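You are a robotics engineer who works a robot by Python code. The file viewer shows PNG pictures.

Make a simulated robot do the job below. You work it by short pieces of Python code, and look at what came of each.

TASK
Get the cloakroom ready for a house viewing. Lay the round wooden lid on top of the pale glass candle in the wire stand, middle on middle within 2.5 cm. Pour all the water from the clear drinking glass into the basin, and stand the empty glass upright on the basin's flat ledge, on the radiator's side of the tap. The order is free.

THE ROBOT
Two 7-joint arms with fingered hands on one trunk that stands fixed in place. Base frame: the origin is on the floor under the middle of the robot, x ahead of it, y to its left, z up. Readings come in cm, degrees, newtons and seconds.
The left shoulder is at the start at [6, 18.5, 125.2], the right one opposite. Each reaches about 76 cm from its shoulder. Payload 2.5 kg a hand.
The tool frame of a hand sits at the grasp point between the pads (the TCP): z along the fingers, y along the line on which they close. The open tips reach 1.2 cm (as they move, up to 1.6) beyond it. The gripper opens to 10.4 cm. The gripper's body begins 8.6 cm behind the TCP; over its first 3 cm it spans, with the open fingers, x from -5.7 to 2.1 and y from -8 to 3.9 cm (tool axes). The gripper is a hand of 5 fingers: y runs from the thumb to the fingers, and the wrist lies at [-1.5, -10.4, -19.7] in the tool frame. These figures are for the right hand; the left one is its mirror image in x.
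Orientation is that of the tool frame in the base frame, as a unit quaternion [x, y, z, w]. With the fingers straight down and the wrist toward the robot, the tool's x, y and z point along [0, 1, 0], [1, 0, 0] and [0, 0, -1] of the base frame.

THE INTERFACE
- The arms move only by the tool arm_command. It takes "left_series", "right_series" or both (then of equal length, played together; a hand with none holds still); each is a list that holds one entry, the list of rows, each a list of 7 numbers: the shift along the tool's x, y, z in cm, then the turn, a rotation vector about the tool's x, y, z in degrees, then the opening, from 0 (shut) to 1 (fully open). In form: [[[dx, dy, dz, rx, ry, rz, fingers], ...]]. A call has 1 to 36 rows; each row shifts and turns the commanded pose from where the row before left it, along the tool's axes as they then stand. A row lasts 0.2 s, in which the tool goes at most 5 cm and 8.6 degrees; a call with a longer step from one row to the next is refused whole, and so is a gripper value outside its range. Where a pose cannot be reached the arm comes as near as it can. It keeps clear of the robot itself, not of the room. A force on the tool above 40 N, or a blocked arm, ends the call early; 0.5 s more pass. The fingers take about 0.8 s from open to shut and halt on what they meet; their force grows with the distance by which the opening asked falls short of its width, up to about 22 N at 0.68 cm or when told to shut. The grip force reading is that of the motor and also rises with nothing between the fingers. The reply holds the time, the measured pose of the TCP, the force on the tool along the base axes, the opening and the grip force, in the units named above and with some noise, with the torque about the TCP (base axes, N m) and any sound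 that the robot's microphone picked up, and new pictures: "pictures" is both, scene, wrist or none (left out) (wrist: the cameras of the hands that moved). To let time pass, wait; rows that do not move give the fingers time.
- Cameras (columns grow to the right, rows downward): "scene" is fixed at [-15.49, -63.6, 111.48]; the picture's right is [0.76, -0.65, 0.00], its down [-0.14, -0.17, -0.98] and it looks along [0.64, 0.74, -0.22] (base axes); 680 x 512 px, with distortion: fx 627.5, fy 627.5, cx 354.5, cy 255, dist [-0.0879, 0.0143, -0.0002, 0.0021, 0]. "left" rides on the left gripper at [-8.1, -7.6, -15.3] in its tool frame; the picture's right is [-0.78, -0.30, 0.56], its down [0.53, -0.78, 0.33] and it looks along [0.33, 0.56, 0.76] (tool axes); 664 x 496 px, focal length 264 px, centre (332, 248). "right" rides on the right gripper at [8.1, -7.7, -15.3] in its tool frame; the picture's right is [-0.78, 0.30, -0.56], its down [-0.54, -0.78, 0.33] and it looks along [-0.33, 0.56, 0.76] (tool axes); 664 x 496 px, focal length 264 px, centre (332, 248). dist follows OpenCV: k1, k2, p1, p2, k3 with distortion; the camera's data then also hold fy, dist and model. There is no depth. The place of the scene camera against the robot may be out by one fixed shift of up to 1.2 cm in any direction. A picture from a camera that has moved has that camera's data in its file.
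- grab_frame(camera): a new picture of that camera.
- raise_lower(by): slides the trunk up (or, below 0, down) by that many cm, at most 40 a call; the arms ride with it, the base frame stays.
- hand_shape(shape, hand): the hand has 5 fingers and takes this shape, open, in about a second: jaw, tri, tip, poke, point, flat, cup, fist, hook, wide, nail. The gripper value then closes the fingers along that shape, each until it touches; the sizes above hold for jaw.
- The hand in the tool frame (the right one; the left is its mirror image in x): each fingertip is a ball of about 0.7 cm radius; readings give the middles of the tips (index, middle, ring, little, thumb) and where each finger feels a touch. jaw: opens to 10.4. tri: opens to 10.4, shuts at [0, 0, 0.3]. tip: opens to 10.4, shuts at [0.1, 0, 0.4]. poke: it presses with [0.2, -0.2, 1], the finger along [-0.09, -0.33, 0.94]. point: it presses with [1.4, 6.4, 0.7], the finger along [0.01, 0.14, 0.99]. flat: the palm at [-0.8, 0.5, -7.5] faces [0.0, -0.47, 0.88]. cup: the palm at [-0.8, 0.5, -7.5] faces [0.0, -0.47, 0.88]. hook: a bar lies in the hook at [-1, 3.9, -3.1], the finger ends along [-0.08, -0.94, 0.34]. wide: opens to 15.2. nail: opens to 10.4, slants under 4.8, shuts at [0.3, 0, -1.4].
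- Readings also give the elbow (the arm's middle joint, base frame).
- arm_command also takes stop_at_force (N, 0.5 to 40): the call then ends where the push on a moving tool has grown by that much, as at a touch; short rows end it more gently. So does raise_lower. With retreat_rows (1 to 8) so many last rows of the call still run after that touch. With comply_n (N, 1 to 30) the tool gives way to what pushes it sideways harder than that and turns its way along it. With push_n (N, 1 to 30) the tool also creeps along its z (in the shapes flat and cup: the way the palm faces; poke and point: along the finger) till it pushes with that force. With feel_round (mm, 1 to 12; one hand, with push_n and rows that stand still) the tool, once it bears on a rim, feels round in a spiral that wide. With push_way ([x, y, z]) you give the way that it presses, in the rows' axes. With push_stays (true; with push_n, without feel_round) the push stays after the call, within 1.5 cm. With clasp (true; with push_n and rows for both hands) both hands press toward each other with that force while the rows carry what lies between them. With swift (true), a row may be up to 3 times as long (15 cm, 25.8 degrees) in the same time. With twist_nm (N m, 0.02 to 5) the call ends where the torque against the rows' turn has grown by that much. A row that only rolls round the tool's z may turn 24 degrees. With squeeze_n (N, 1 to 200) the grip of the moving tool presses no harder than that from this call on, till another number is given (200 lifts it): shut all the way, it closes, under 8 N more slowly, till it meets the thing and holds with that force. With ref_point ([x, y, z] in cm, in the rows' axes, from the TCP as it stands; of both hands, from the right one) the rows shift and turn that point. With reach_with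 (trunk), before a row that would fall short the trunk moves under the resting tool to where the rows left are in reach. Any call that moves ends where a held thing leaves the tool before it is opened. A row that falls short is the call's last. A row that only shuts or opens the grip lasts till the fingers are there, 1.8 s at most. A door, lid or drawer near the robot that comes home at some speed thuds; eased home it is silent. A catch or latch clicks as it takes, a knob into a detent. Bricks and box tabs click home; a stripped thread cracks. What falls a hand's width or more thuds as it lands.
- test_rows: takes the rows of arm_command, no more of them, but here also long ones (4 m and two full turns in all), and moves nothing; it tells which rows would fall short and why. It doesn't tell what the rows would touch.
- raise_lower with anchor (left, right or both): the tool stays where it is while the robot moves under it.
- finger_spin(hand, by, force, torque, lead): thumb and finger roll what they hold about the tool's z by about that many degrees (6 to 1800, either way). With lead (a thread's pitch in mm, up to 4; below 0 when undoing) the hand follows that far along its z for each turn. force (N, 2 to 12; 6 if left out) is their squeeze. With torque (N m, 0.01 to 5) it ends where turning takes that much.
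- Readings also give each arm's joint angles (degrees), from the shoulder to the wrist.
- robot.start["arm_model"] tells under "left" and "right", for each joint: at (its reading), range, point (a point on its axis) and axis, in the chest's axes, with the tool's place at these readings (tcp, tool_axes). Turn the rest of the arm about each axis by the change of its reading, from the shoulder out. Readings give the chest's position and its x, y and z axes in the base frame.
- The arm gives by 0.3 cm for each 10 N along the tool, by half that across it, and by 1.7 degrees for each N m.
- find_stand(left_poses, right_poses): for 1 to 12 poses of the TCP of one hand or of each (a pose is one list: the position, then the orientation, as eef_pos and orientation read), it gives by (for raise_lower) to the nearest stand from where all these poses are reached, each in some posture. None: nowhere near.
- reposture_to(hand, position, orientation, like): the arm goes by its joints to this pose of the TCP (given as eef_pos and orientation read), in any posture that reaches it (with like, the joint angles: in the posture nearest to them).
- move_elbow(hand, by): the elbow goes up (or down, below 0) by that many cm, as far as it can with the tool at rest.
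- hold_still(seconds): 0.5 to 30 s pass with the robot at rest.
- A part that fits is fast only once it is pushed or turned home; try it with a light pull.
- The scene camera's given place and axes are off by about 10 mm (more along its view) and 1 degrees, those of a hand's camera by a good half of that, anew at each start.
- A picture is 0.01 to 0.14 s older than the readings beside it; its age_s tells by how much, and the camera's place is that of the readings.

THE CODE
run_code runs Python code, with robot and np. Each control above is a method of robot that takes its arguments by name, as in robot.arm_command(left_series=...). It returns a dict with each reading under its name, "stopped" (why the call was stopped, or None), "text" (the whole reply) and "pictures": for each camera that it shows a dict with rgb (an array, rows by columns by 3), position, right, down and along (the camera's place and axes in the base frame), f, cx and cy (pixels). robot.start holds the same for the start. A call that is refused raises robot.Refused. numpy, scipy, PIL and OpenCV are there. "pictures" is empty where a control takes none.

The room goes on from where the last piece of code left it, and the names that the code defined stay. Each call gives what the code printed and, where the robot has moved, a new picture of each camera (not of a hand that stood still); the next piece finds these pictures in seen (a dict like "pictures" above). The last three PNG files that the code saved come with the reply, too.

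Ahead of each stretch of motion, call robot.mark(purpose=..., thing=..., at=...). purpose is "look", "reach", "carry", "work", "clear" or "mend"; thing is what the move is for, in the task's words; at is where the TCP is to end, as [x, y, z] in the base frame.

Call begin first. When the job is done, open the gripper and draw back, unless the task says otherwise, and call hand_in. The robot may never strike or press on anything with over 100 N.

Request:
begin()

```text
The code runs in /workdir/runs/start0.
clock: 0.0
left_eef_pos: [44.08, 6.39, 126.03]
left_orientation: [0.707, 0.707, 0.0, -0.001]
left_force: [0.3, 0.0, 0.7]
left_torque: [-0.03, 0.01, 0.0]
left_gripper_width: 10.36
left_grip_force: 0.1
left_shape: jaw
left_fingertips: [[-0.6, 5.81, 0.33], [1.11, 5.89, 0.39], [2.83, 5.97, -0.05], [4.32, 5.66, -1.86], [0.05, -5.85, 0.25]]
left_joint angles: [142.9, 30.9, -110.3, 103.2, 100.9, -75.5, 68.6]
left_elbow: [21.07, 30.54, 144.11]
right_eef_pos: [44.83, -29.39, 112.59]
right_orientation: [0.707, 0.707, 0.0, -0.001]
right_force: [-0.6, -0.7, 0.5]
right_torque: [-0.02, -0.01, 0.02]
right_gripper_width: 10.37
right_grip_force: 0.1
right_shape: jaw
right_fingertips: [[0.61, 5.76, 0.29], [-1.12, 5.93, 0.38], [-2.76, 5.91, -0.01], [-4.29, 5.74, -1.93], [0.0, -5.93, 0.2]]
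right_joint angles: [48.0, 66.8, -22.9, 115.0, -115.1, 90.1, -148.2]
right_elbow: [15.84, -43.07, 118.88]
trunk travel left (down, up): [-64.7, 29.3]
chest position: [-0.1, 0.02, 125.19]
chest axes: [[1.0, 0.0, 0.0], [0.0, 1.0, 0.0], [0.0, 0.0, 1.0]]
at 0 s; pictures: scene, right, left
```

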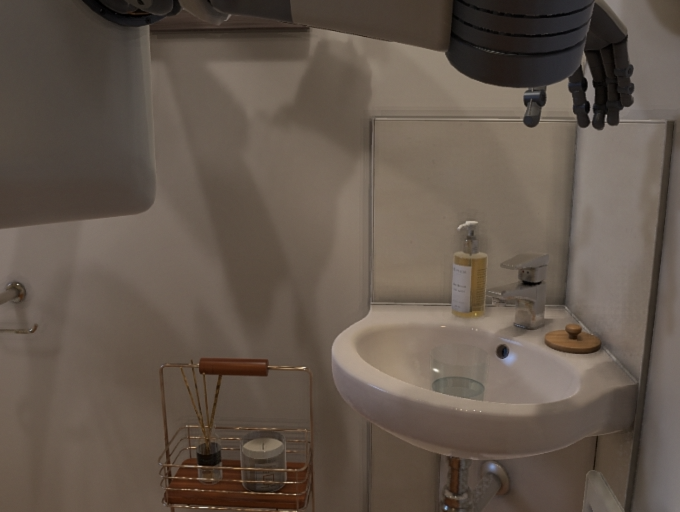

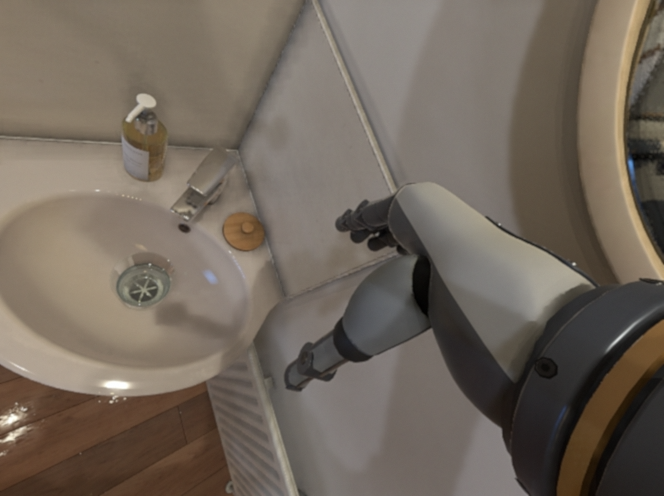

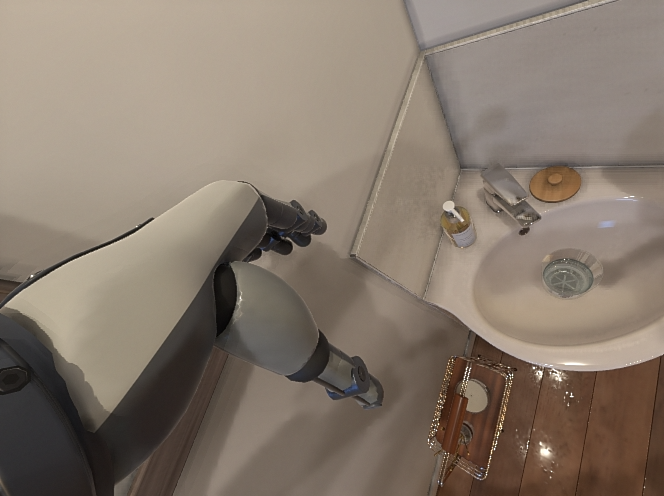

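```python
from PIL import Image
import numpy as np, cv2, json
S=robot.start
print(S.keys())
for k,p in S['pictures'].items():
    print(k,{a:(b if a!='rgb' else b.shape) for a,b in p.items()})
print(json.dumps(S['arm_model'],default=str))
def crop(p,box,s,name):
    im=Image.fromarray(p['rgb'] if isinstance(p,dict) else p).crop(box)
    im=im.resize((im.width*s,im.height*s),Image.BICUBIC); im.save(name)
P0=S['pictures']
crop(P0['scene'],(400,200,660,440),4,'a.png')
crop(P0['scene'],(140,340,340,512),5,'b.png')
crop(P0['right'],(80,80,320,340),4,'c.png')
```

```text
dict_keys(['stopped', 'text', 'clock', 'left_eef_pos', 'left_orientation', 'left_force', 'left_torque', 'left_gripper_width', 'left_grip_force', 'left_shape', 'left_fingertips', 'left_joint angles', 'left_elbow', 'right_eef_pos', 'right_orientation', 'right_force', 'right_torque', 'right_gripper_width', 'right_grip_force', 'right_shape', 'right_fingertips', 'right_joint angles', 'right_elbow', 'trunk travel left (down, up)', 'chest position', 'chest axes', 'pictures', 'arm_model'])
scene {'position': array([-15.49, -63.6 , 111.48]), 'right': array([ 0.7572, -0.6532,  0.    ]), 'down': array([-0.1446, -0.1677, -0.9752]), 'along': array([ 0.637 ,  0.7384, -0.2214]), 'f': 627.5, 'cx': 354.5, 'cy': 255.0, 'fy': 627.5, 'dist': array([-0.0879,  0.0143, -0.0002,  0.0021,  0.    ]), 'model': 'radial', 'age_s': 0.031, 'rgb': (512, 680, 3)}
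right {'position': array([ 37.2 , -21.34, 127.74]), 'right': array([ 0.2969, -0.7755,  0.5573]), 'down': array([-0.7765, -0.5358, -0.3317]), 'along': array([ 0.5558, -0.3342, -0.7612]), 'f': 264.5, 'cx': 332.0, 'cy': 248.0, 'age_s': 0.039, 'rgb': (496, 664, 3)}
left {'position': array([ 36.56,  -1.68, 141.36]), 'right': array([-0.295 , -0.7759, -0.5576]), 'down': array([-0.7766,  0.5347, -0.3332]), 'along': array([ 0.5567,  0.3347, -0.7603]), 'f': 264.5, 'cx': 332.0, 'cy': 248.0, 'age_s': 0.03, 'rgb': (496, 664, 3)}
{"left": {"at": [142.9, 30.86, -110.27, 103.24, 100.87, -75.53, 68.6], "range": [[-66.0, 170.0], [-23.0, 147.0], [-147.0, 147.0], [2.0, 144.0], [-164.0, 164.0], [-115.0, 115.0], [-172.0, 172.0]], "point": [[6.0, 12.62, 0.0], [6.0, 18.5, 0.0], [10.2, 22.65, 5.55], [21.12, 30.74, 18.84], [25.98, 23.87, 20.36], [33.64, 7.93, 20.6], [36.95, 7.93, 16.2]], "axis": [[0.0, -1.0, 0.0], [-0.7976, 0.0, 0.6032], [-0.5178, -0.5129, -0.6847], [0.641, 0.2973, -0.7076], [-0.4329, 0.9014, -0.0134], [-0.7434, -0.3653, -0.5603], [-0.6019, -0.0001, 0.7986]], "slides": [false, false, false, false, false, false, false], "tcp": [44.08, 6.43, 0.87], "tool_axes": [[-0.0003, 1.0, -0.0002], [1.0, 0.0003, 0.0001], [0.0001, -0.0002, -1.0]]}, "right": {"at": [47.97, 66.85, -22.95, 114.96, -115.1, 90.15, -148.23], "range": [[-66.0, 170.0], [-23.0, 147.0], [-147.0, 147.0], [2.0, 144.0], [-164.0, 164.0], [-115.0, 115.0], [-172.0, 172.0]], "point": [[6.0, -12.62, 0.0], [6.0, -18.5, 0.0], [8.37, -25.95, -2.13], [15.65, -43.02, -6.22], [22.56, -40.17, -2.05], [34.53, -30.86, 7.03], [37.84, -30.85, 2.64]], "axis": [[0.0, -1.0, 0.0], [-0.6695, 0.0, -0.7428], [0.2921, -0.9195, -0.2633], [-0.3679, -0.3621, 0.8565], [0.6771, 0.527, 0.5136], [-0.421, 0.8499, -0.3169], [0.6018, 0.0003, -0.7987]], "slides":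 [false, false, false, false, false, false, false], "tcp": [44.97, -29.35, -12.69], "tool_axes": [[-0.0007, 1.0, -0.0001], [1.0, 0.0007, -0.0001], [-0.0001, -0.0001, -1.0]]}}
at 0 s; pictures: a.png, b.png, c.png
```

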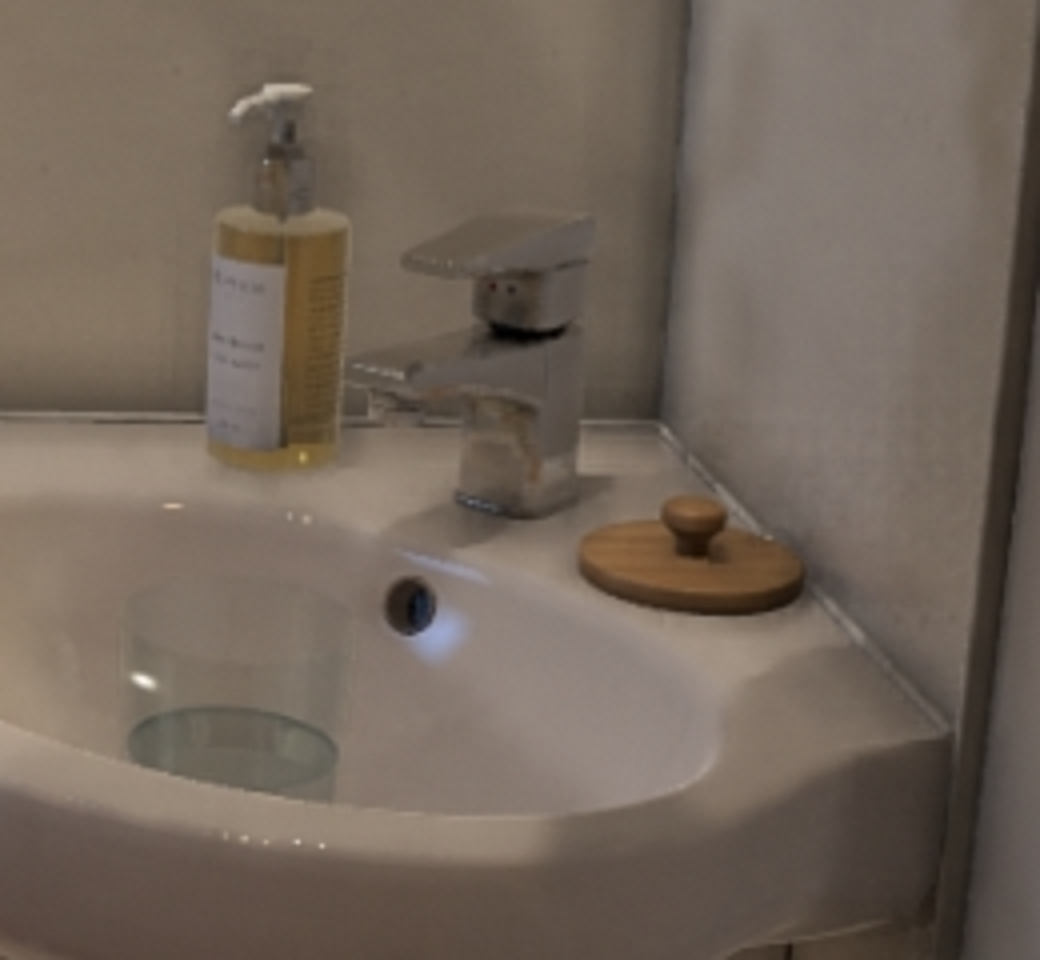

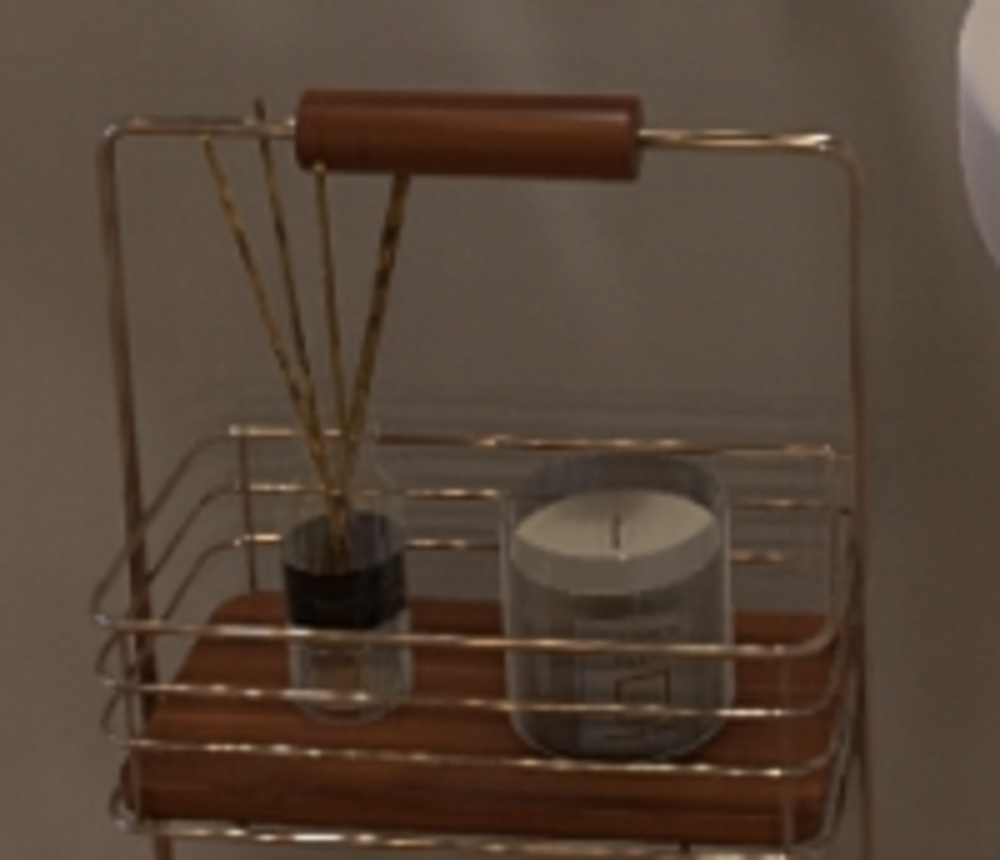

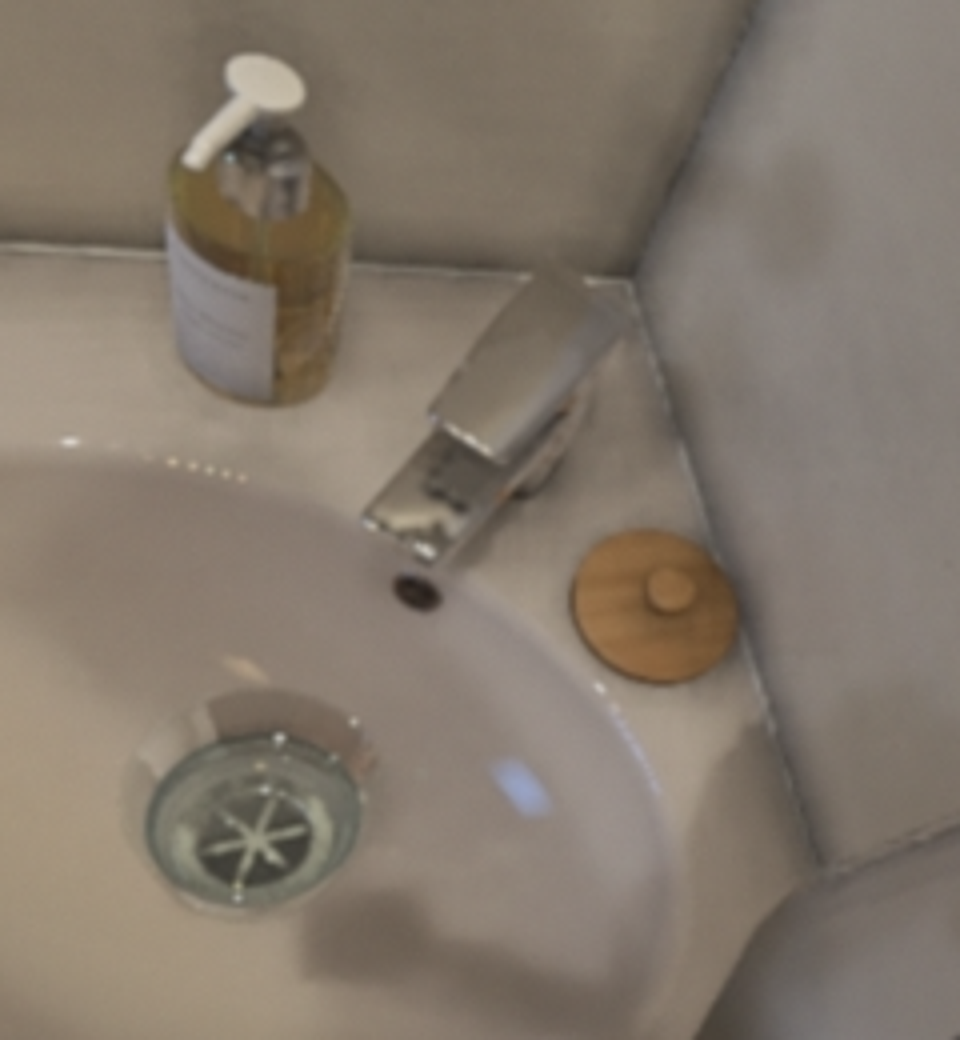

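```python
crop(P0['left'],(420,140,660,380),4,'a.png')
crop(P0['left'],(410,340,540,496),7,'b.png')
crop(P0['scene'],(320,280,680,512),3,'c.png')
```

```text
at 0 s; pictures: a.png, b.png, c.png
```

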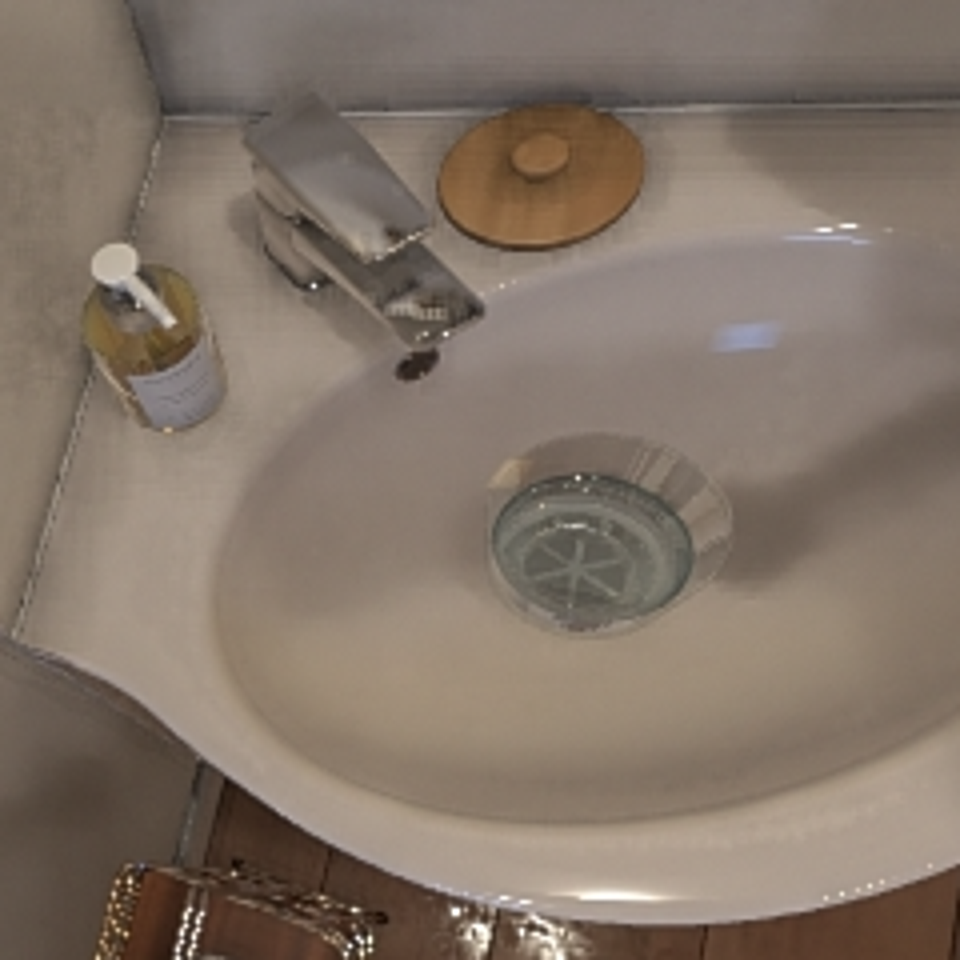

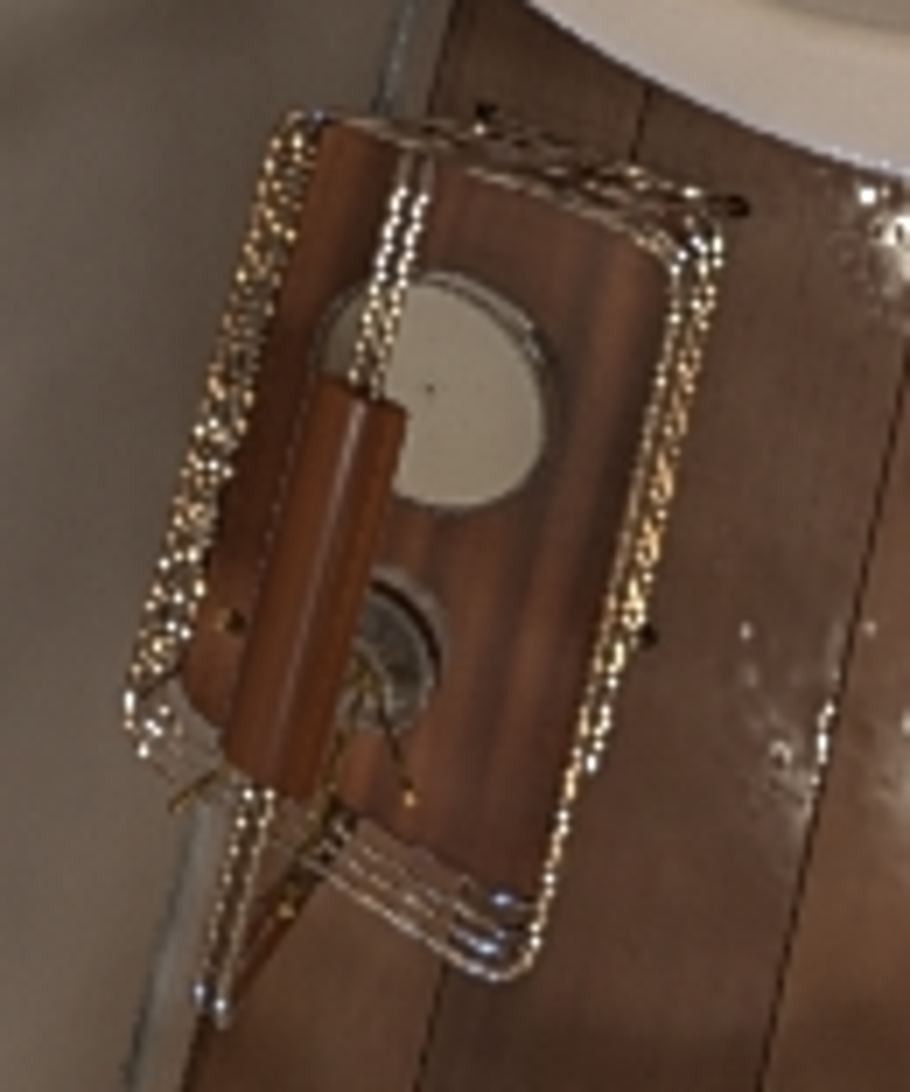

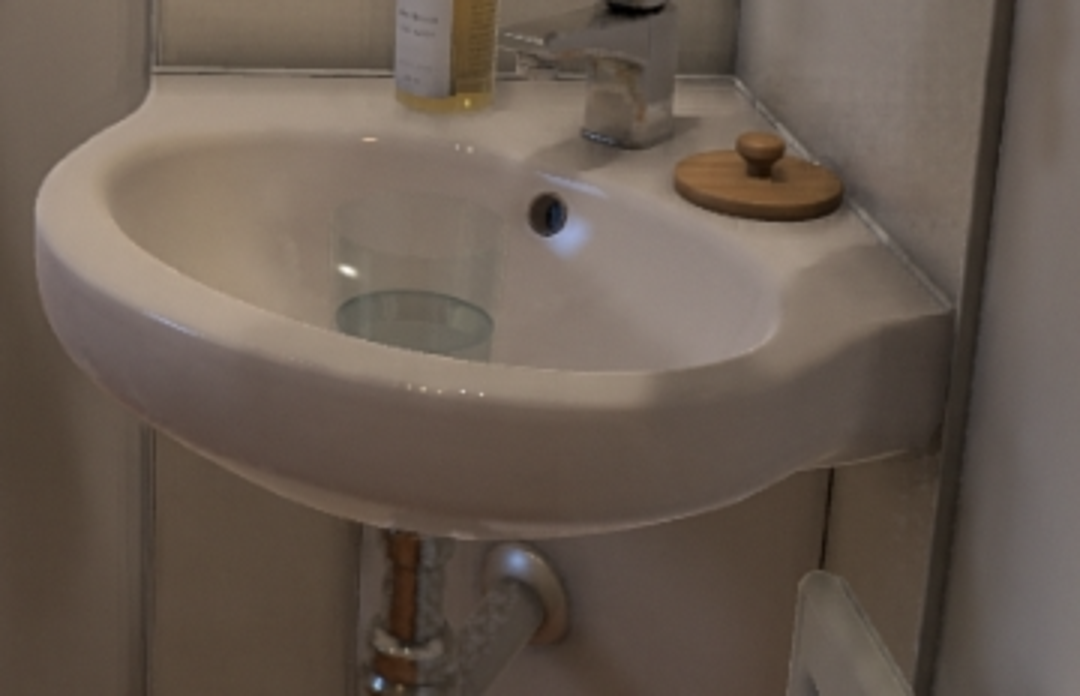

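```python
def ray(p,uv):
    x=(uv[0]-p['cx'])/p['f']; y=(uv[1]-p['cy'])/p.get('fy',p['f'])
    if 'dist' in p and p['dist'] is not None:
        K=np.array([[p['f'],0,p['cx']],[0,p['fy'],p['cy']],[0,0,1]])
        x,y=cv2.undistortPoints(np.array([[uv]],float),K,np.array(p['dist']))[0,0]
    d=np.array(p['right'])*x+np.array(p['down'])*y+np.array(p['along'])
    return np.array(p['position'],float),d/np.linalg.norm(d)
def proj(p,X):
    X=np.atleast_2d(X)-np.array(p['position'])
    c=np.stack([X@np.array(p['right']),X@np.array(p['down']),X@np.array(p['along'])],1)
    x=c[:,0]/c[:,2]; y=c[:,1]/c[:,2]
    if 'dist' in p and p['dist'] is not None:
        k1,k2,p1,p2,k3=p['dist']; r2=x*x+y*y; f=1+k1*r2+k2*r2**2+k3*r2**3
        x,y=x*f+2*p1*x*y+p2*(r2+2*x*x), y*f+p1*(r2+2*y*y)+2*p2*x*y
    return np.stack([p['cx']+p['f']*x,p['cy']+p.get('fy',p['f'])*y],1)
def tri(obs):
    A=np.zeros((3,3));b=np.zeros(3)
    rs=[ray(p,uv) for p,uv in obs]
    for o,d in rs:
        M=np.eye(3)-np.outer(d,d);A+=M;b+=M@o
    X=np.linalg.solve(A,b)
    return X,[round(float(np.linalg.norm(np.cross(X-o,d))),2) for o,d in rs]
def onz(p,uv,z):
    o,d=ray(p,uv); return o+d*(z-o[2])/d[2]
sA=lambda x,y:(400+x/4,200+y/4)
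sB=lambda x,y:(140+x/5,340+y/5)
sC=lambda x,y:(320+x/3,280+y/3)
rA=lambda x,y:(80+x/4,80+y/4)
lA=lambda x,y:(420+x/4,140+y/4)
lB=lambda x,y:(410+x/7,340+y/7)
pts={
'knob':dict(scene=sA(694,508),right=rA(672,590),left=lA(541,153)),
'corner':dict(scene=sA(660,424),right=rA(632,281),left=lA(163,118)),
'overflow':dict(scene=sA(411,605),right=rA(417,592),left=lA(417,365)),
'pump':dict(scene=sA(287,90),right=rA(265,82),left=lA(115,264)),
'nozzle':dict(scene=sA(235,115),right=rA(192,162),left=lA(172,322)),
'water':dict(scene=sA(233,750),right=rA(254,820),left=lA(593,547)),
'drain':dict(right=rA(255,840),left=lA(577,568)),
'ledgeR':dict(scene=sA(950,733),right=rA(825,868)),
'ledgeL':dict(scene=sC(153,72),left=lA(15,640)),
'wick':dict(scene=sB(618,535),left=lB(430,388)),
'handleR':dict(scene=sB(640,138),left=lB(362,397)),
'handleL':dict(scene=sB(298,130),left=lB(268,775)),
'barL':dict(scene=sB(110,130),left=lB(212,1005)),
'lidc':dict(scene=sA(692,558),right=rA(657,605),left=lA(541,174)),
'splashTopCorner':dict(scene=(577,119),left=(422,53)),
'splashTopL':dict(scene=(372,118),left=(352,257)),
}
for k,v in pts.items():
    X,e=tri([(P0[c],uv) for c,uv in v.items()])
    s=''
    if len(v)==3:
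        s=tri([(P0[c],v[c]) for c in('left','right')]); s=(s[0].round(1),s[1])
    print(k,X.round(1),e,s)
```

```text
knob [ 61.4 -23.3  84.1] [2.15, 0.75, 1.51] (array([ 60.7, -23.5,  87.1]), [0.21, 0.21])
corner [ 76.6 -13.3  81.6] [2.41, 0.99, 1.48] (array([ 76.1, -14.1,  83.8]), [0.15, 0.15])
overflow [ 57.3 -14.8  78.8] [1.98, 0.82, 1.39] (array([ 56.8, -15.3,  82.2]), [0.04, 0.04])
pump [61.7 -4.7 96. ] [2.21, 0.84, 1.55] (array([61.2, -5.8, 98.2]), [0.18, 0.18])
nozzle [58.2 -5.1 95.4] [2.16, 0.82, 1.56] (array([57.7, -6.2, 97.8]), [0.17, 0.17])
water [ 46.5 -15.4  76.4] [1.73, 0.75, 1.4] (array([ 46.4, -15.7,  80.7]), [0.03, 0.03])
drain [ 46.6 -15.7  76.2] [0.04, 0.04] 
ledgeR [ 54.5 -35.3  81.2] [1.34, 1.34] 
ledgeL [53.3  9.5 80.5] [1.6, 1.6] 
wick [33.5 13.9 59.1] [1.17, 1.17] 
handleR [34.4 13.2 72.8] [1.01, 1.01] 
handleL [26.5 20.9 72.6] [1.0, 1.0] 
barL [22.1 25.4 72.3] [0.88, 0.88] 
lidc [ 61.3 -23.3  82.2] [2.05, 0.73, 1.52] (array([ 60.4, -23.3,  85.8]), [0.2, 0.2])
splashTopCorner [ 75.6 -12.9 112.5] [2.22, 2.22] 
splashTopL [ 54.   10.2 111.1] [1.68, 1.68]
at 0 s; pictures: none, as the robot has not moved
```

```python
from scipy.spatial.transform import Rotation as Rot
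from PIL import ImageDraw
def pose(r,h): return np.array(r[h+'_eef_pos'],float),Rot.from_quat(r[h+'_orientation']).as_matrix()
def tips(r,h):
    p,R=pose(r,h); return p+np.array(r[h+'_fingertips'])@R.T
def over(p,box,s,name,Xs=(),lines=(),gain=1.0):
    a=np.clip(p['rgb'].astype(float)*gain,0,255).astype(np.uint8)
    im=Image.fromarray(a).crop(box); im=im.resize((im.width*s,im.height*s),Image.BICUBIC)
    d=ImageDraw.Draw(im)
    for X in Xs:
        u=(proj(p,X)[0]-box[:2])*s; d.ellipse([u[0]-3,u[1]-3,u[0]+3,u[1]+3],outline=(255,0,0))
    for L in lines:
        u=(proj(p,L)-box[:2])*s; d.line([tuple(x) for x in u],fill=(0,255,0))
    im.save(name)
over(P0['scene'],(500,40,660,150),7,'a.png',tips(S,'right'),gain=1.8)
over(P0['right'],(260,180,420,410),5,'b.png',tips(S,'right'),gain=1.5)
over(P0['left'],(240,180,400,420),5,'c.png',tips(S,'left'),gain=1.5)
print(proj(P0['scene'],tips(S,'right')))
print(proj(P0['right'],tips(S,'right')))
print(proj(P0['left'],tips(S,'left')))
```

```text
[[603.75567875 107.30269385]
 [619.3342498  108.29057012]
 [634.12751335 104.68608144]
 [649.02726032  85.89705081]
 [550.29179846 104.46052873]]
[[345.85505115 232.3029907 ]
 [361.20125941 242.56001899]
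 [378.18490514 251.54879915]
 [407.404358   255.5700366 ]
 [300.86252599 387.60033336]]
[[319.98914326 234.23458484]
 [304.84149925 244.88671977]
 [286.54949595 253.16233571]
 [259.10131085 258.64857834]
 [364.27370895 388.62779552]]
at 0 s; pictures: a.png, b.png, c.png
```

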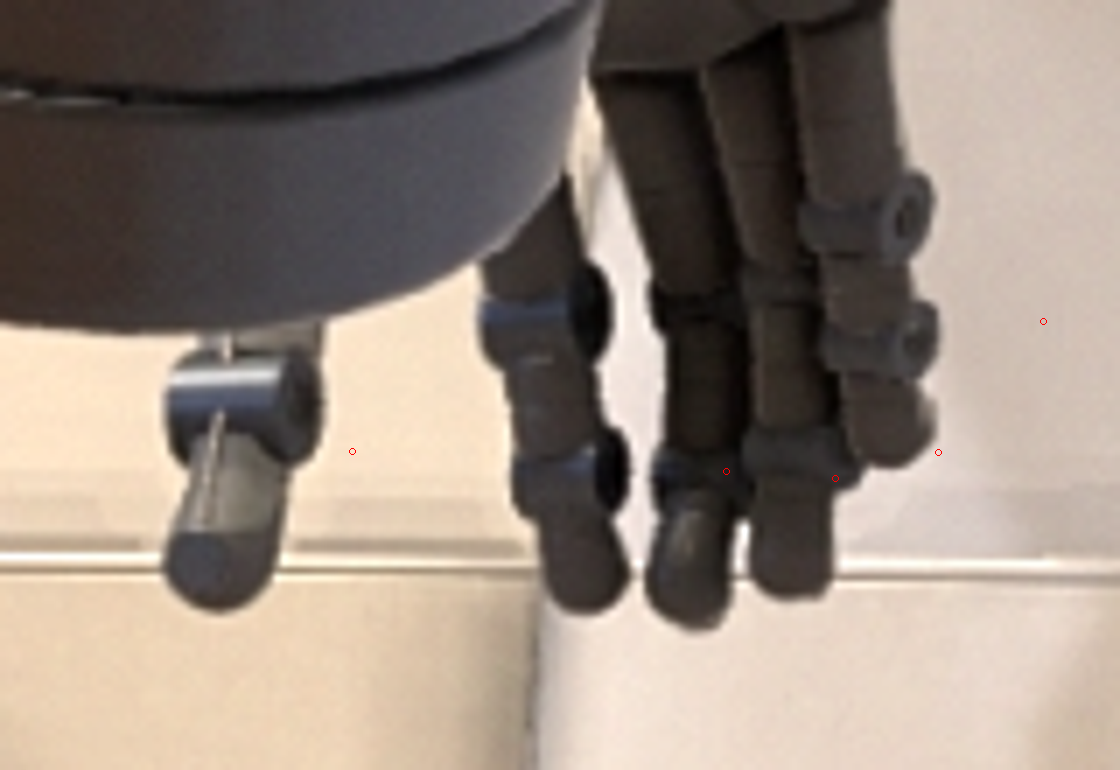

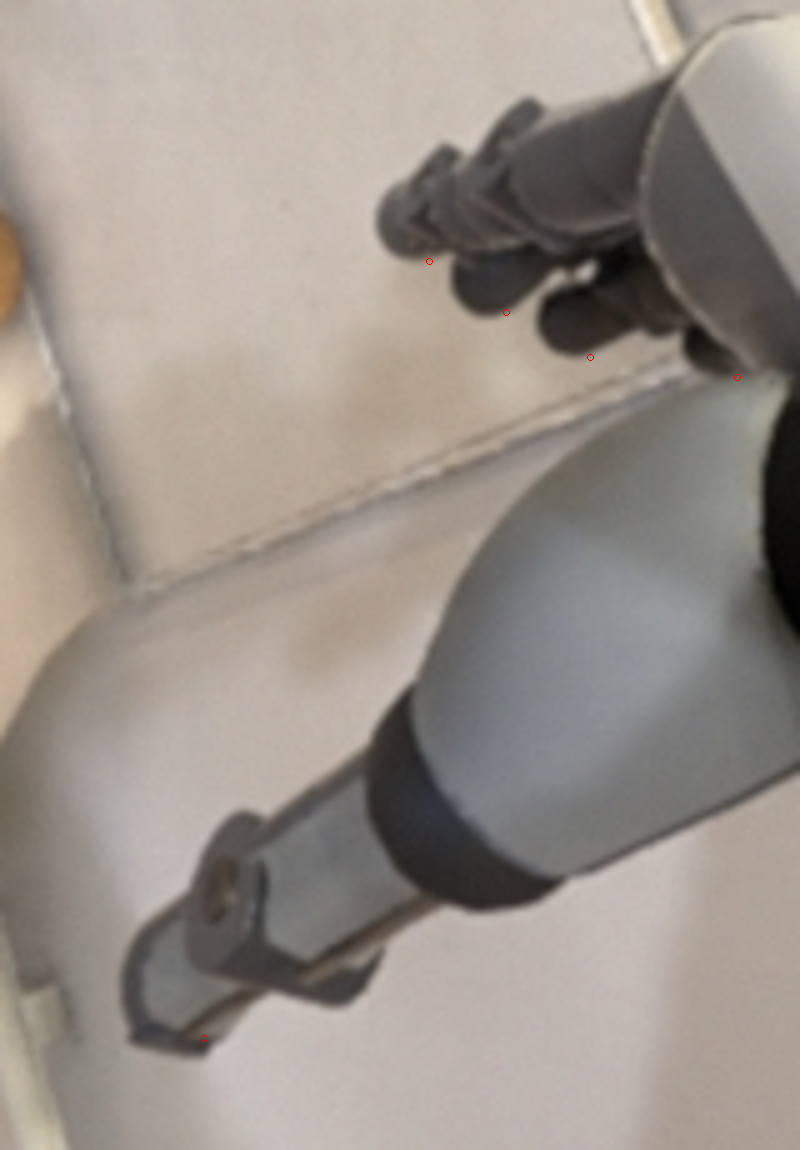

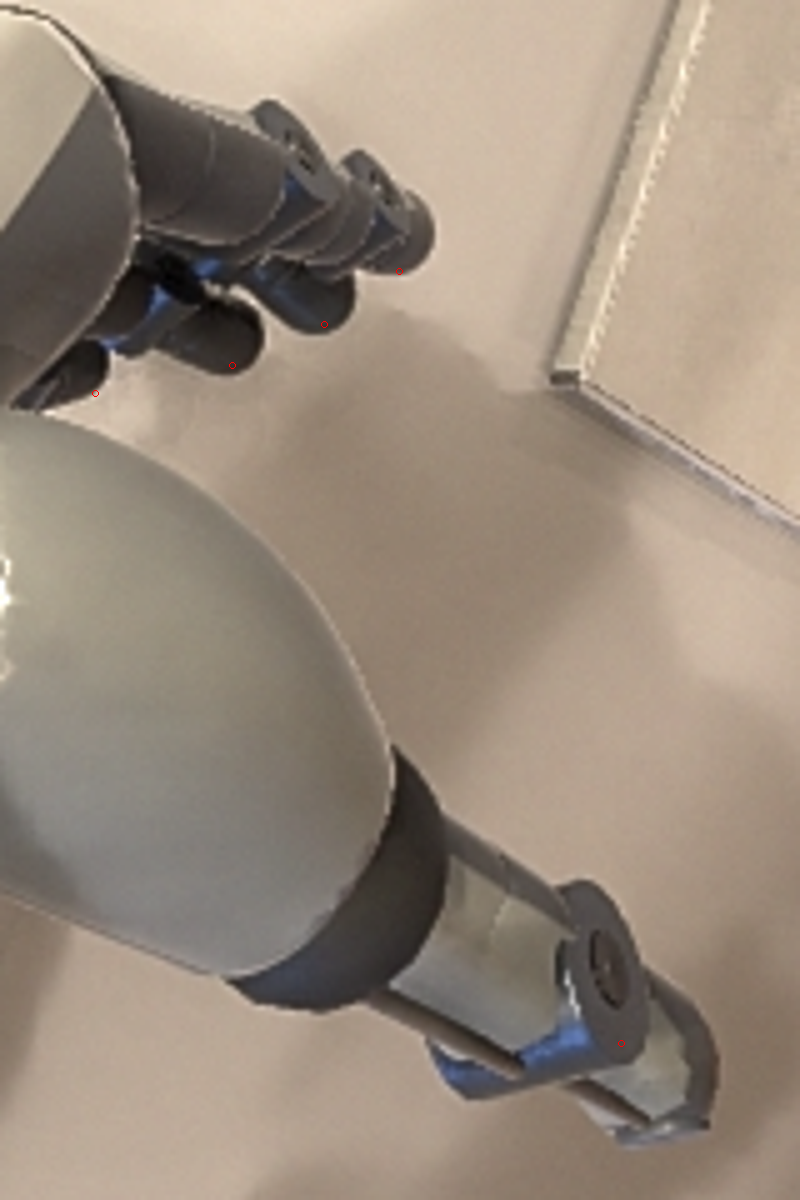

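```python
over(P0['scene'],(350,90,680,330),3,'a.png',gain=1.7)
over(P0['left'],(330,0,664,340),3,'b.png',gain=1.3)
over(P0['right'],(190,0,420,496),2,'c.png',gain=1.3)
```

```text
at 0 s; pictures: a.png, b.png, c.png
```

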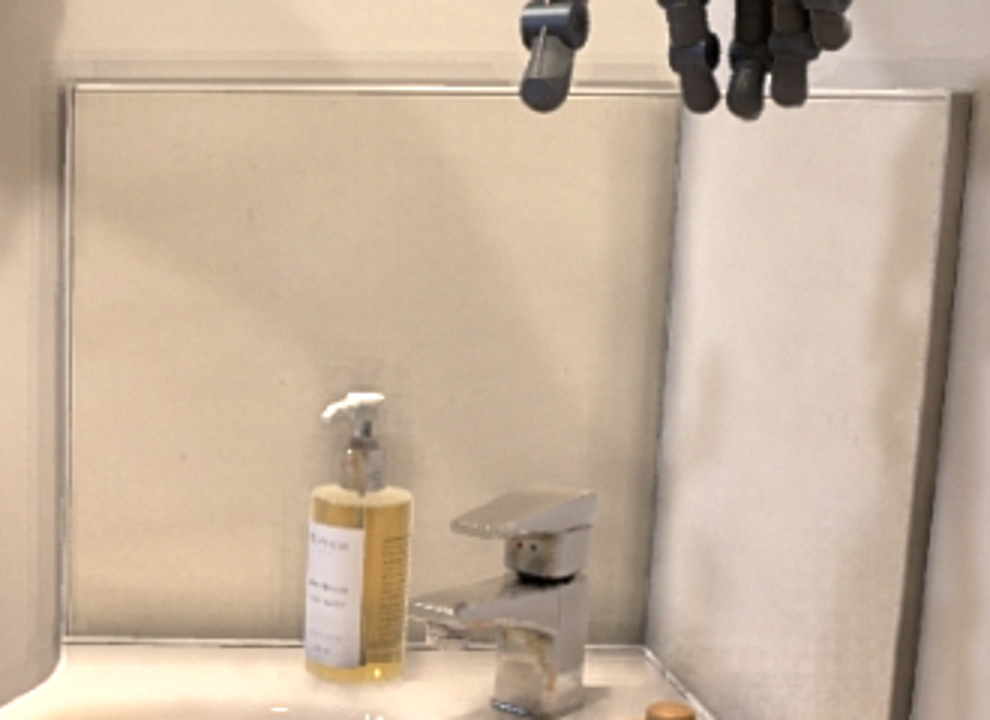

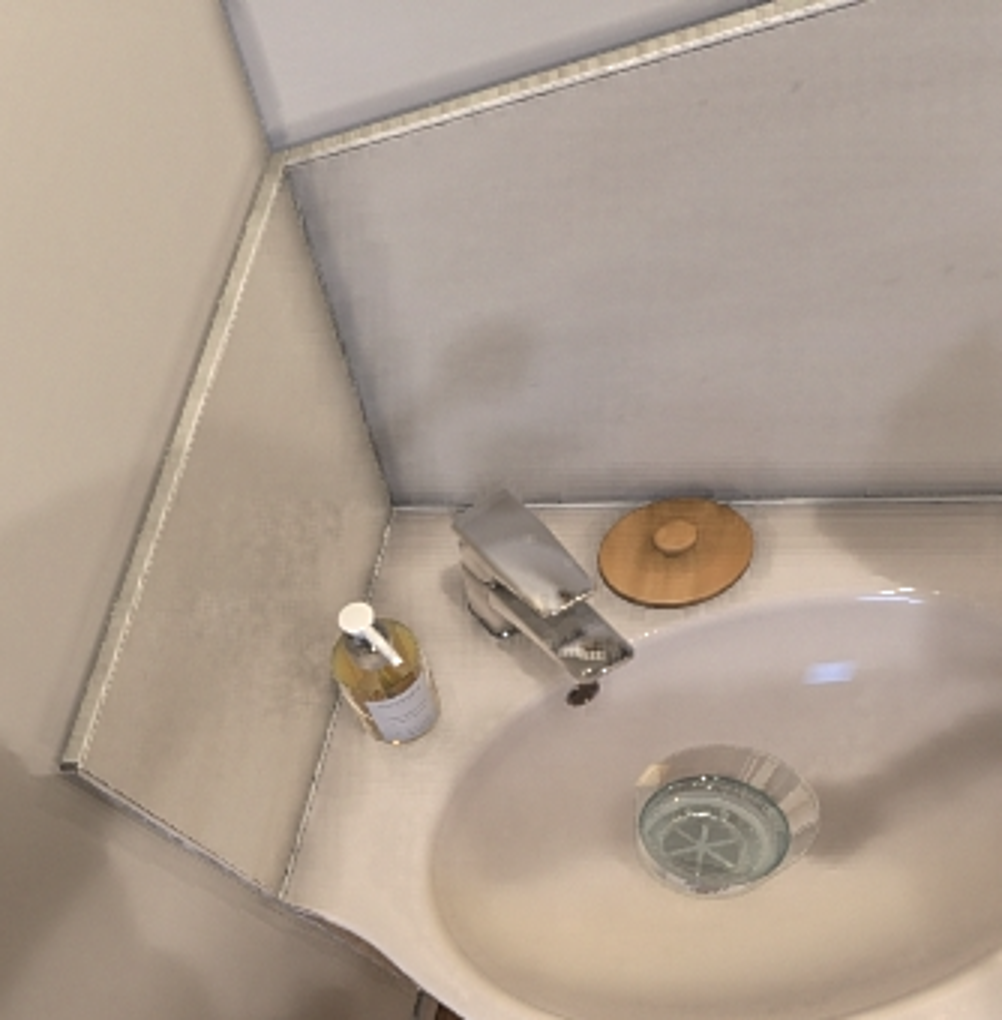

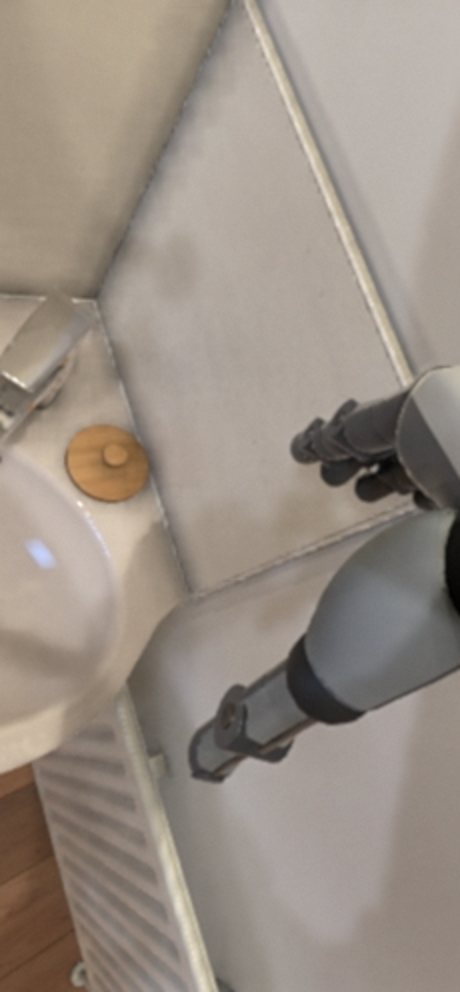

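```python
from scipy.optimize import least_squares
CAMS=['scene','left','right']
def corr(p,c6):
    C=np.stack([p['right'],p['down'],p['along']],1).astype(float)
    C2=C@Rot.from_rotvec(np.radians(c6[3:])).as_matrix()
    q=dict(p); q['position']=np.array(p['position'])+C@c6[:3]; q['right'],q['down'],q['along']=C2.T
    return q
OBS=[] # (name, cam, picture, uv, sigma)
def add(name,cam,p,uv,sig=0.6): OBS.append((name,cam,p,np.array(uv,float),sig))
pts['splashTopCorner']=dict(scene=(350+682/3,90+96/3),left=(330+286/3,165/3))
pts['splashTopL']=dict(scene=(350+73/3,90+88/3),left=(330+79/3,768/3))
pts['splashTopR']=dict(scene=(350+948/3,90+94/3))
pts['leverL']=dict(scene=sA(402,260),right=rA(431,412),left=lA(368,260))
pts['leverR']=dict(right=rA(497,457),left=lA(432,230))
pts['spoutL']=dict(scene=sA(347,368),right=rA(362,520),left=lA(417,345))
pts['spoutR']=dict(right=rA(428,562),left=lA(485,312))
for k,v in pts.items():
    for c,uv in v.items(): add(k,c,P0[c],uv,1.2 if k in('handleL','handleR','wick','spoutL','spoutR','leverL','leverR','barL','ledgeL','ledgeR') else 0.6)
KN=[] # known 3d
tr=tips(S,'right'); tl=tips(S,'left')
for i,(x,y) in enumerate([(585,572),(688,588),(790,560),(890,425),(218,560)]): KN.append(('scene',P0['scene'],tr[i],np.array([500+x/7,40+y/7]),1.5))
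for i,(x,y) in enumerate([(412,222),(487,283),(572,322),(718,345),(172,1005)]): KN.append(('right',P0['right'],tr[i],np.array([260+x/5,180+y/5]),1.5 if i<3 else 4))
for i,(x,y) in enumerate([(398,232),(320,295),(228,340),(72,372),(665,1090)]): KN.append(('left',P0['left'],tl[i],np.array([240+x/5,180+y/5]),1.5 if i<3 else 4))
# lines: pixel lies on line through two named points
LN=[('right',P0['right'],'splashTopCorner','splashTopR',(190+245/2,3/2)),('right',P0['right'],'splashTopCorner','splashTopR',(190+398/2,380/2)),
    ('right',P0['right'],'corner','splashTopCorner',(190+232/2,8/2)),('right',P0['right'],'ledgeR','splashTopR',(190+410/2,505/2)),
    ('right',P0['right'],'corner','ledgeL',rA(0,247)),('left',P0['left'],'corner','ledgeR',lA(958,103)),('left',P0['left'],'splashTopCorner','splashTopR',(330+865/3,0))]
CAL={c:np.zeros(6) for c in CAMS}; PT={}
def extra(X):
    r=[]
    for a,b in(('corner','splashTopCorner'),('ledgeL','splashTopL'),('ledgeR','splashTopR')): r+=list((X[a]-X[b])[:2]/0.35)
    for a,b in(('corner','ledgeL'),('corner','ledgeR'),('splashTopCorner','splashTopL'),('splashTopCorner','splashTopR'),('handleL','handleR'),('handleL','barL')): r.append((X[a]-X[b])[2]/0.15)
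    u=X['splashTopL']-X['splashTopCorner']; v=X['splashTopR']-X['splashTopCorner']
    r.append(u@v/np.linalg.norm(u)/np.linalg.norm(v)/0.008)
    r+=list((X['knob']-X['lidc'])[:2]/0.1)
    return r
def BA(verbose=True):
    global CAL,PT
    names=sorted({o[0] for o in OBS})
    x0=[CAL[c] for c in CAMS]
    for n in names:
        ob=[(corr(o[2],CAL[o[1]]),o[3]) for o in OBS if o[0]==n]
        x0.append(PT[n] if n in PT else (tri(ob)[0] if len(ob)>1 else np.array([54,-35,112.])))
    x0=np.concatenate(x0)
    def res(x,show=False):
        cal={c:x[6*i:6*i+6] for i,c in enumerate(CAMS)}; X={n:x[18+3*i:21+3*i] for i,n in enumerate(names)}
        cache={}
        def cp(c,p):
            if id(p) not in cache: cache[id(p)]=corr(p,cal[c])
            return cache[id(p)]
        r=[]
        for n,c,p,uv,s in OBS:
            e=(proj(cp(c,p),X[n])[0]-uv); r+=list(e/s)
            if show and np.abs(e/s).max()>1.5: print('  res',n,c,e.round(1))
        for c,p,Y,uv,s in KN:
            e=(proj(cp(c,p),Y)[0]-uv); r+=list(e/s)
            if show and np.abs(e/s).max()>1.5: print('  known',c,e.round(1))
        for c,p,a,b,uv in LN:
            o,d=ray(cp(c,p),uv); n=np.cross(X[a]-o,X[b]-o); e=n@d/np.linalg.norm(n)*p['f']; r.append(e/1.2)
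            if show and abs(e)>1.5: print('  line',c,a,b,round(e,1))
        r+=list(cal['scene']/[1.2,1.2,1.8,1,1,1])
        for c in('left','right'): r+=list(cal[c]/[.5,.5,.7,.6,.6,.6])
        r+=extra(X)
        return np.array(r)
    s=least_squares(res,x0,loss='soft_l1')
    x=s.x; CAL={c:x[6*i:6*i+6] for i,c in enumerate(CAMS)}; PT={n:x[18+3*i:21+3*i] for i,n in enumerate(names)}
    if verbose:
        res(x,True); cov=np.linalg.inv(s.jac.T@s.jac); sd=np.sqrt(np.diag(cov))
        print('cost',s.cost)
        for c in CAMS: print(c,CAL[c].round(2))
        for i,n in enumerate(names): print(n,PT[n].round(2),sd[18+3*i:21+3*i].round(2))
BA()
```

```text
known left [-3.4 -7.6]
cost 14.836361104515444
scene [-0.21 -0.4  -0.7   0.8   1.55  0.15]
left [-0.29  0.48  1.09  0.04  0.65  0.22]
right [ 0.37  0.5  -0.13 -0.11 -0.16 -0.14]
barL [23.45 24.09 74.68] [0.35 0.36 0.36]
corner [ 76.56 -14.18  82.4 ] [0.33 0.21 0.29]
drain [ 46.62 -15.84  73.22] [0.25 0.17 0.59]
handleL [27.77 19.88 74.73] [0.33 0.34 0.35]
handleR [35.33 12.35 74.77] [0.32 0.31 0.35]
knob [ 61.34 -23.95  84.64] [0.24 0.16 0.24]
ledgeL [53.72  8.36 82.38] [0.28 0.24 0.3 ]
ledgeR [ 54.22 -36.42  82.39] [0.3  0.2  0.28]
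leverL [ 57.89 -13.79  92.18] [0.24 0.15 0.25]
leverR [ 57.74 -16.28  92.15] [0.33 0.17 0.53]
lidc [ 61.32 -23.97  82.83] [0.24 0.16 0.25]
nozzle [58.09 -5.89 96.39] [0.2  0.13 0.2 ]
overflow [ 57.21 -15.4   79.79] [0.24 0.16 0.27]
pump [61.62 -5.55 96.92] [0.21 0.14 0.2 ]
splashTopCorner [ 76.44 -14.17 112.42] [0.22 0.17 0.15]
splashTopL [ 53.94   8.33 112.46] [0.18 0.13 0.17]
splashTopR [ 53.99 -36.62 112.47] [0.19 0.11 0.1 ]
spoutL [ 54.82 -13.76  88.73] [0.24 0.16 0.26]
spoutR [ 54.54 -16.31  89.04] [0.3  0.17 0.57]
water [ 46.49 -15.9   77.56] [0.22 0.15 0.27]
wick [34.44 12.9  61.28] [0.36 0.38 0.48]
at 0 s; pictures: none, as the robot has not moved
```

```python
C0=np.array([76.47,-14.17,0]); ea=np.array([-1,-1,0])/2**.5; eb=np.array([-1,1,0])/2**.5; ez=np.array([0,0,1.])
def W(a,b,z): return C0+np.multiply.outer(a,ea)+np.multiply.outer(b,eb)+np.multiply.outer(z,ez)
def AB(X): X=np.array(X)-C0; return np.stack([X@ea,X@eb,X[...,2]],-1)
def cc(p,c): return corr(p,CAL[c])
def ortho(p,z,a0,a1,b0,b1,s,name,gain=1.3,marks=(),step=5):
    aa,bb=np.meshgrid(np.arange(a0,a1,1/s),np.arange(b0,b1,1/s))
    X=W(aa.ravel(),bb.ravel(),np.full(aa.size,z))
    uv=proj(p,X).reshape(aa.shape+(2,)).astype(np.float32)-0.5
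    im=cv2.remap(p['rgb'],uv[...,0],uv[...,1],cv2.INTER_CUBIC)
    im=Image.fromarray(np.clip(im*gain,0,255).astype(np.uint8)); d=ImageDraw.Draw(im)
    for a in range(int(np.ceil(a0/step))*step,int(a1)+1,step):
        for b in range(int(np.ceil(b0/step))*step,int(b1)+1,step):
            x,y=(a-a0)*s,(b-b0)*s; d.line([x-4,y,x+4,y],fill=(255,0,0)); d.line([x,y-4,x,y+4],fill=(255,0,0)); d.text((x+3,y+2),f'{a},{b}',fill=(0,0,160))
    for (a,b,r) in marks: d.ellipse([(a-r-a0)*s,(b-r-b0)*s,(a+r-a0)*s,(b+r-b0)*s],outline=(0,255,0))
    im.save(name)
for n in PT: print(n,AB(PT[n]).round(1))
ortho(cc(P0['right'],'right'),82.0,-2,44,-2,44,22,'a.png')
ortho(cc(P0['left'],'left'),82.0,-2,44,-2,44,22,'b.png')
ortho(cc(P0['scene'],'scene'),82.0,-2,44,-2,44,22,'c.png',gain=1.7)
```

```text
barL [10.4 64.5 74.7]
corner [-0.1 -0.1 82.4]
drain [22.3 19.9 73.2]
handleL [10.4 58.5 74.7]
handleR [10.3 47.8 74.8]
knob [17.6  3.8 84.6]
ledgeL [ 0.2 32.  82.4]
ledgeR [31.5  0.  82.4]
leverL [12.9 13.4 92.2]
leverR [14.7 11.8 92.1]
lidc [17.6  3.8 82.8]
nozzle [ 7.1 18.9 96.4]
overflow [14.5 12.7 79.8]
pump [ 4.4 16.6 96.9]
splashTopCorner [  0.    0.  112.4]
splashTopL [  0.   31.8 112.5]
splashTopR [ 31.8   0.  112.5]
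spoutL [15.  15.6 88.7]
spoutR [17. 14. 89.]
water [22.4 20.  77.6]
wick [10.6 48.9 61.3]
at 0 s; pictures: a.png, b.png, c.png
```

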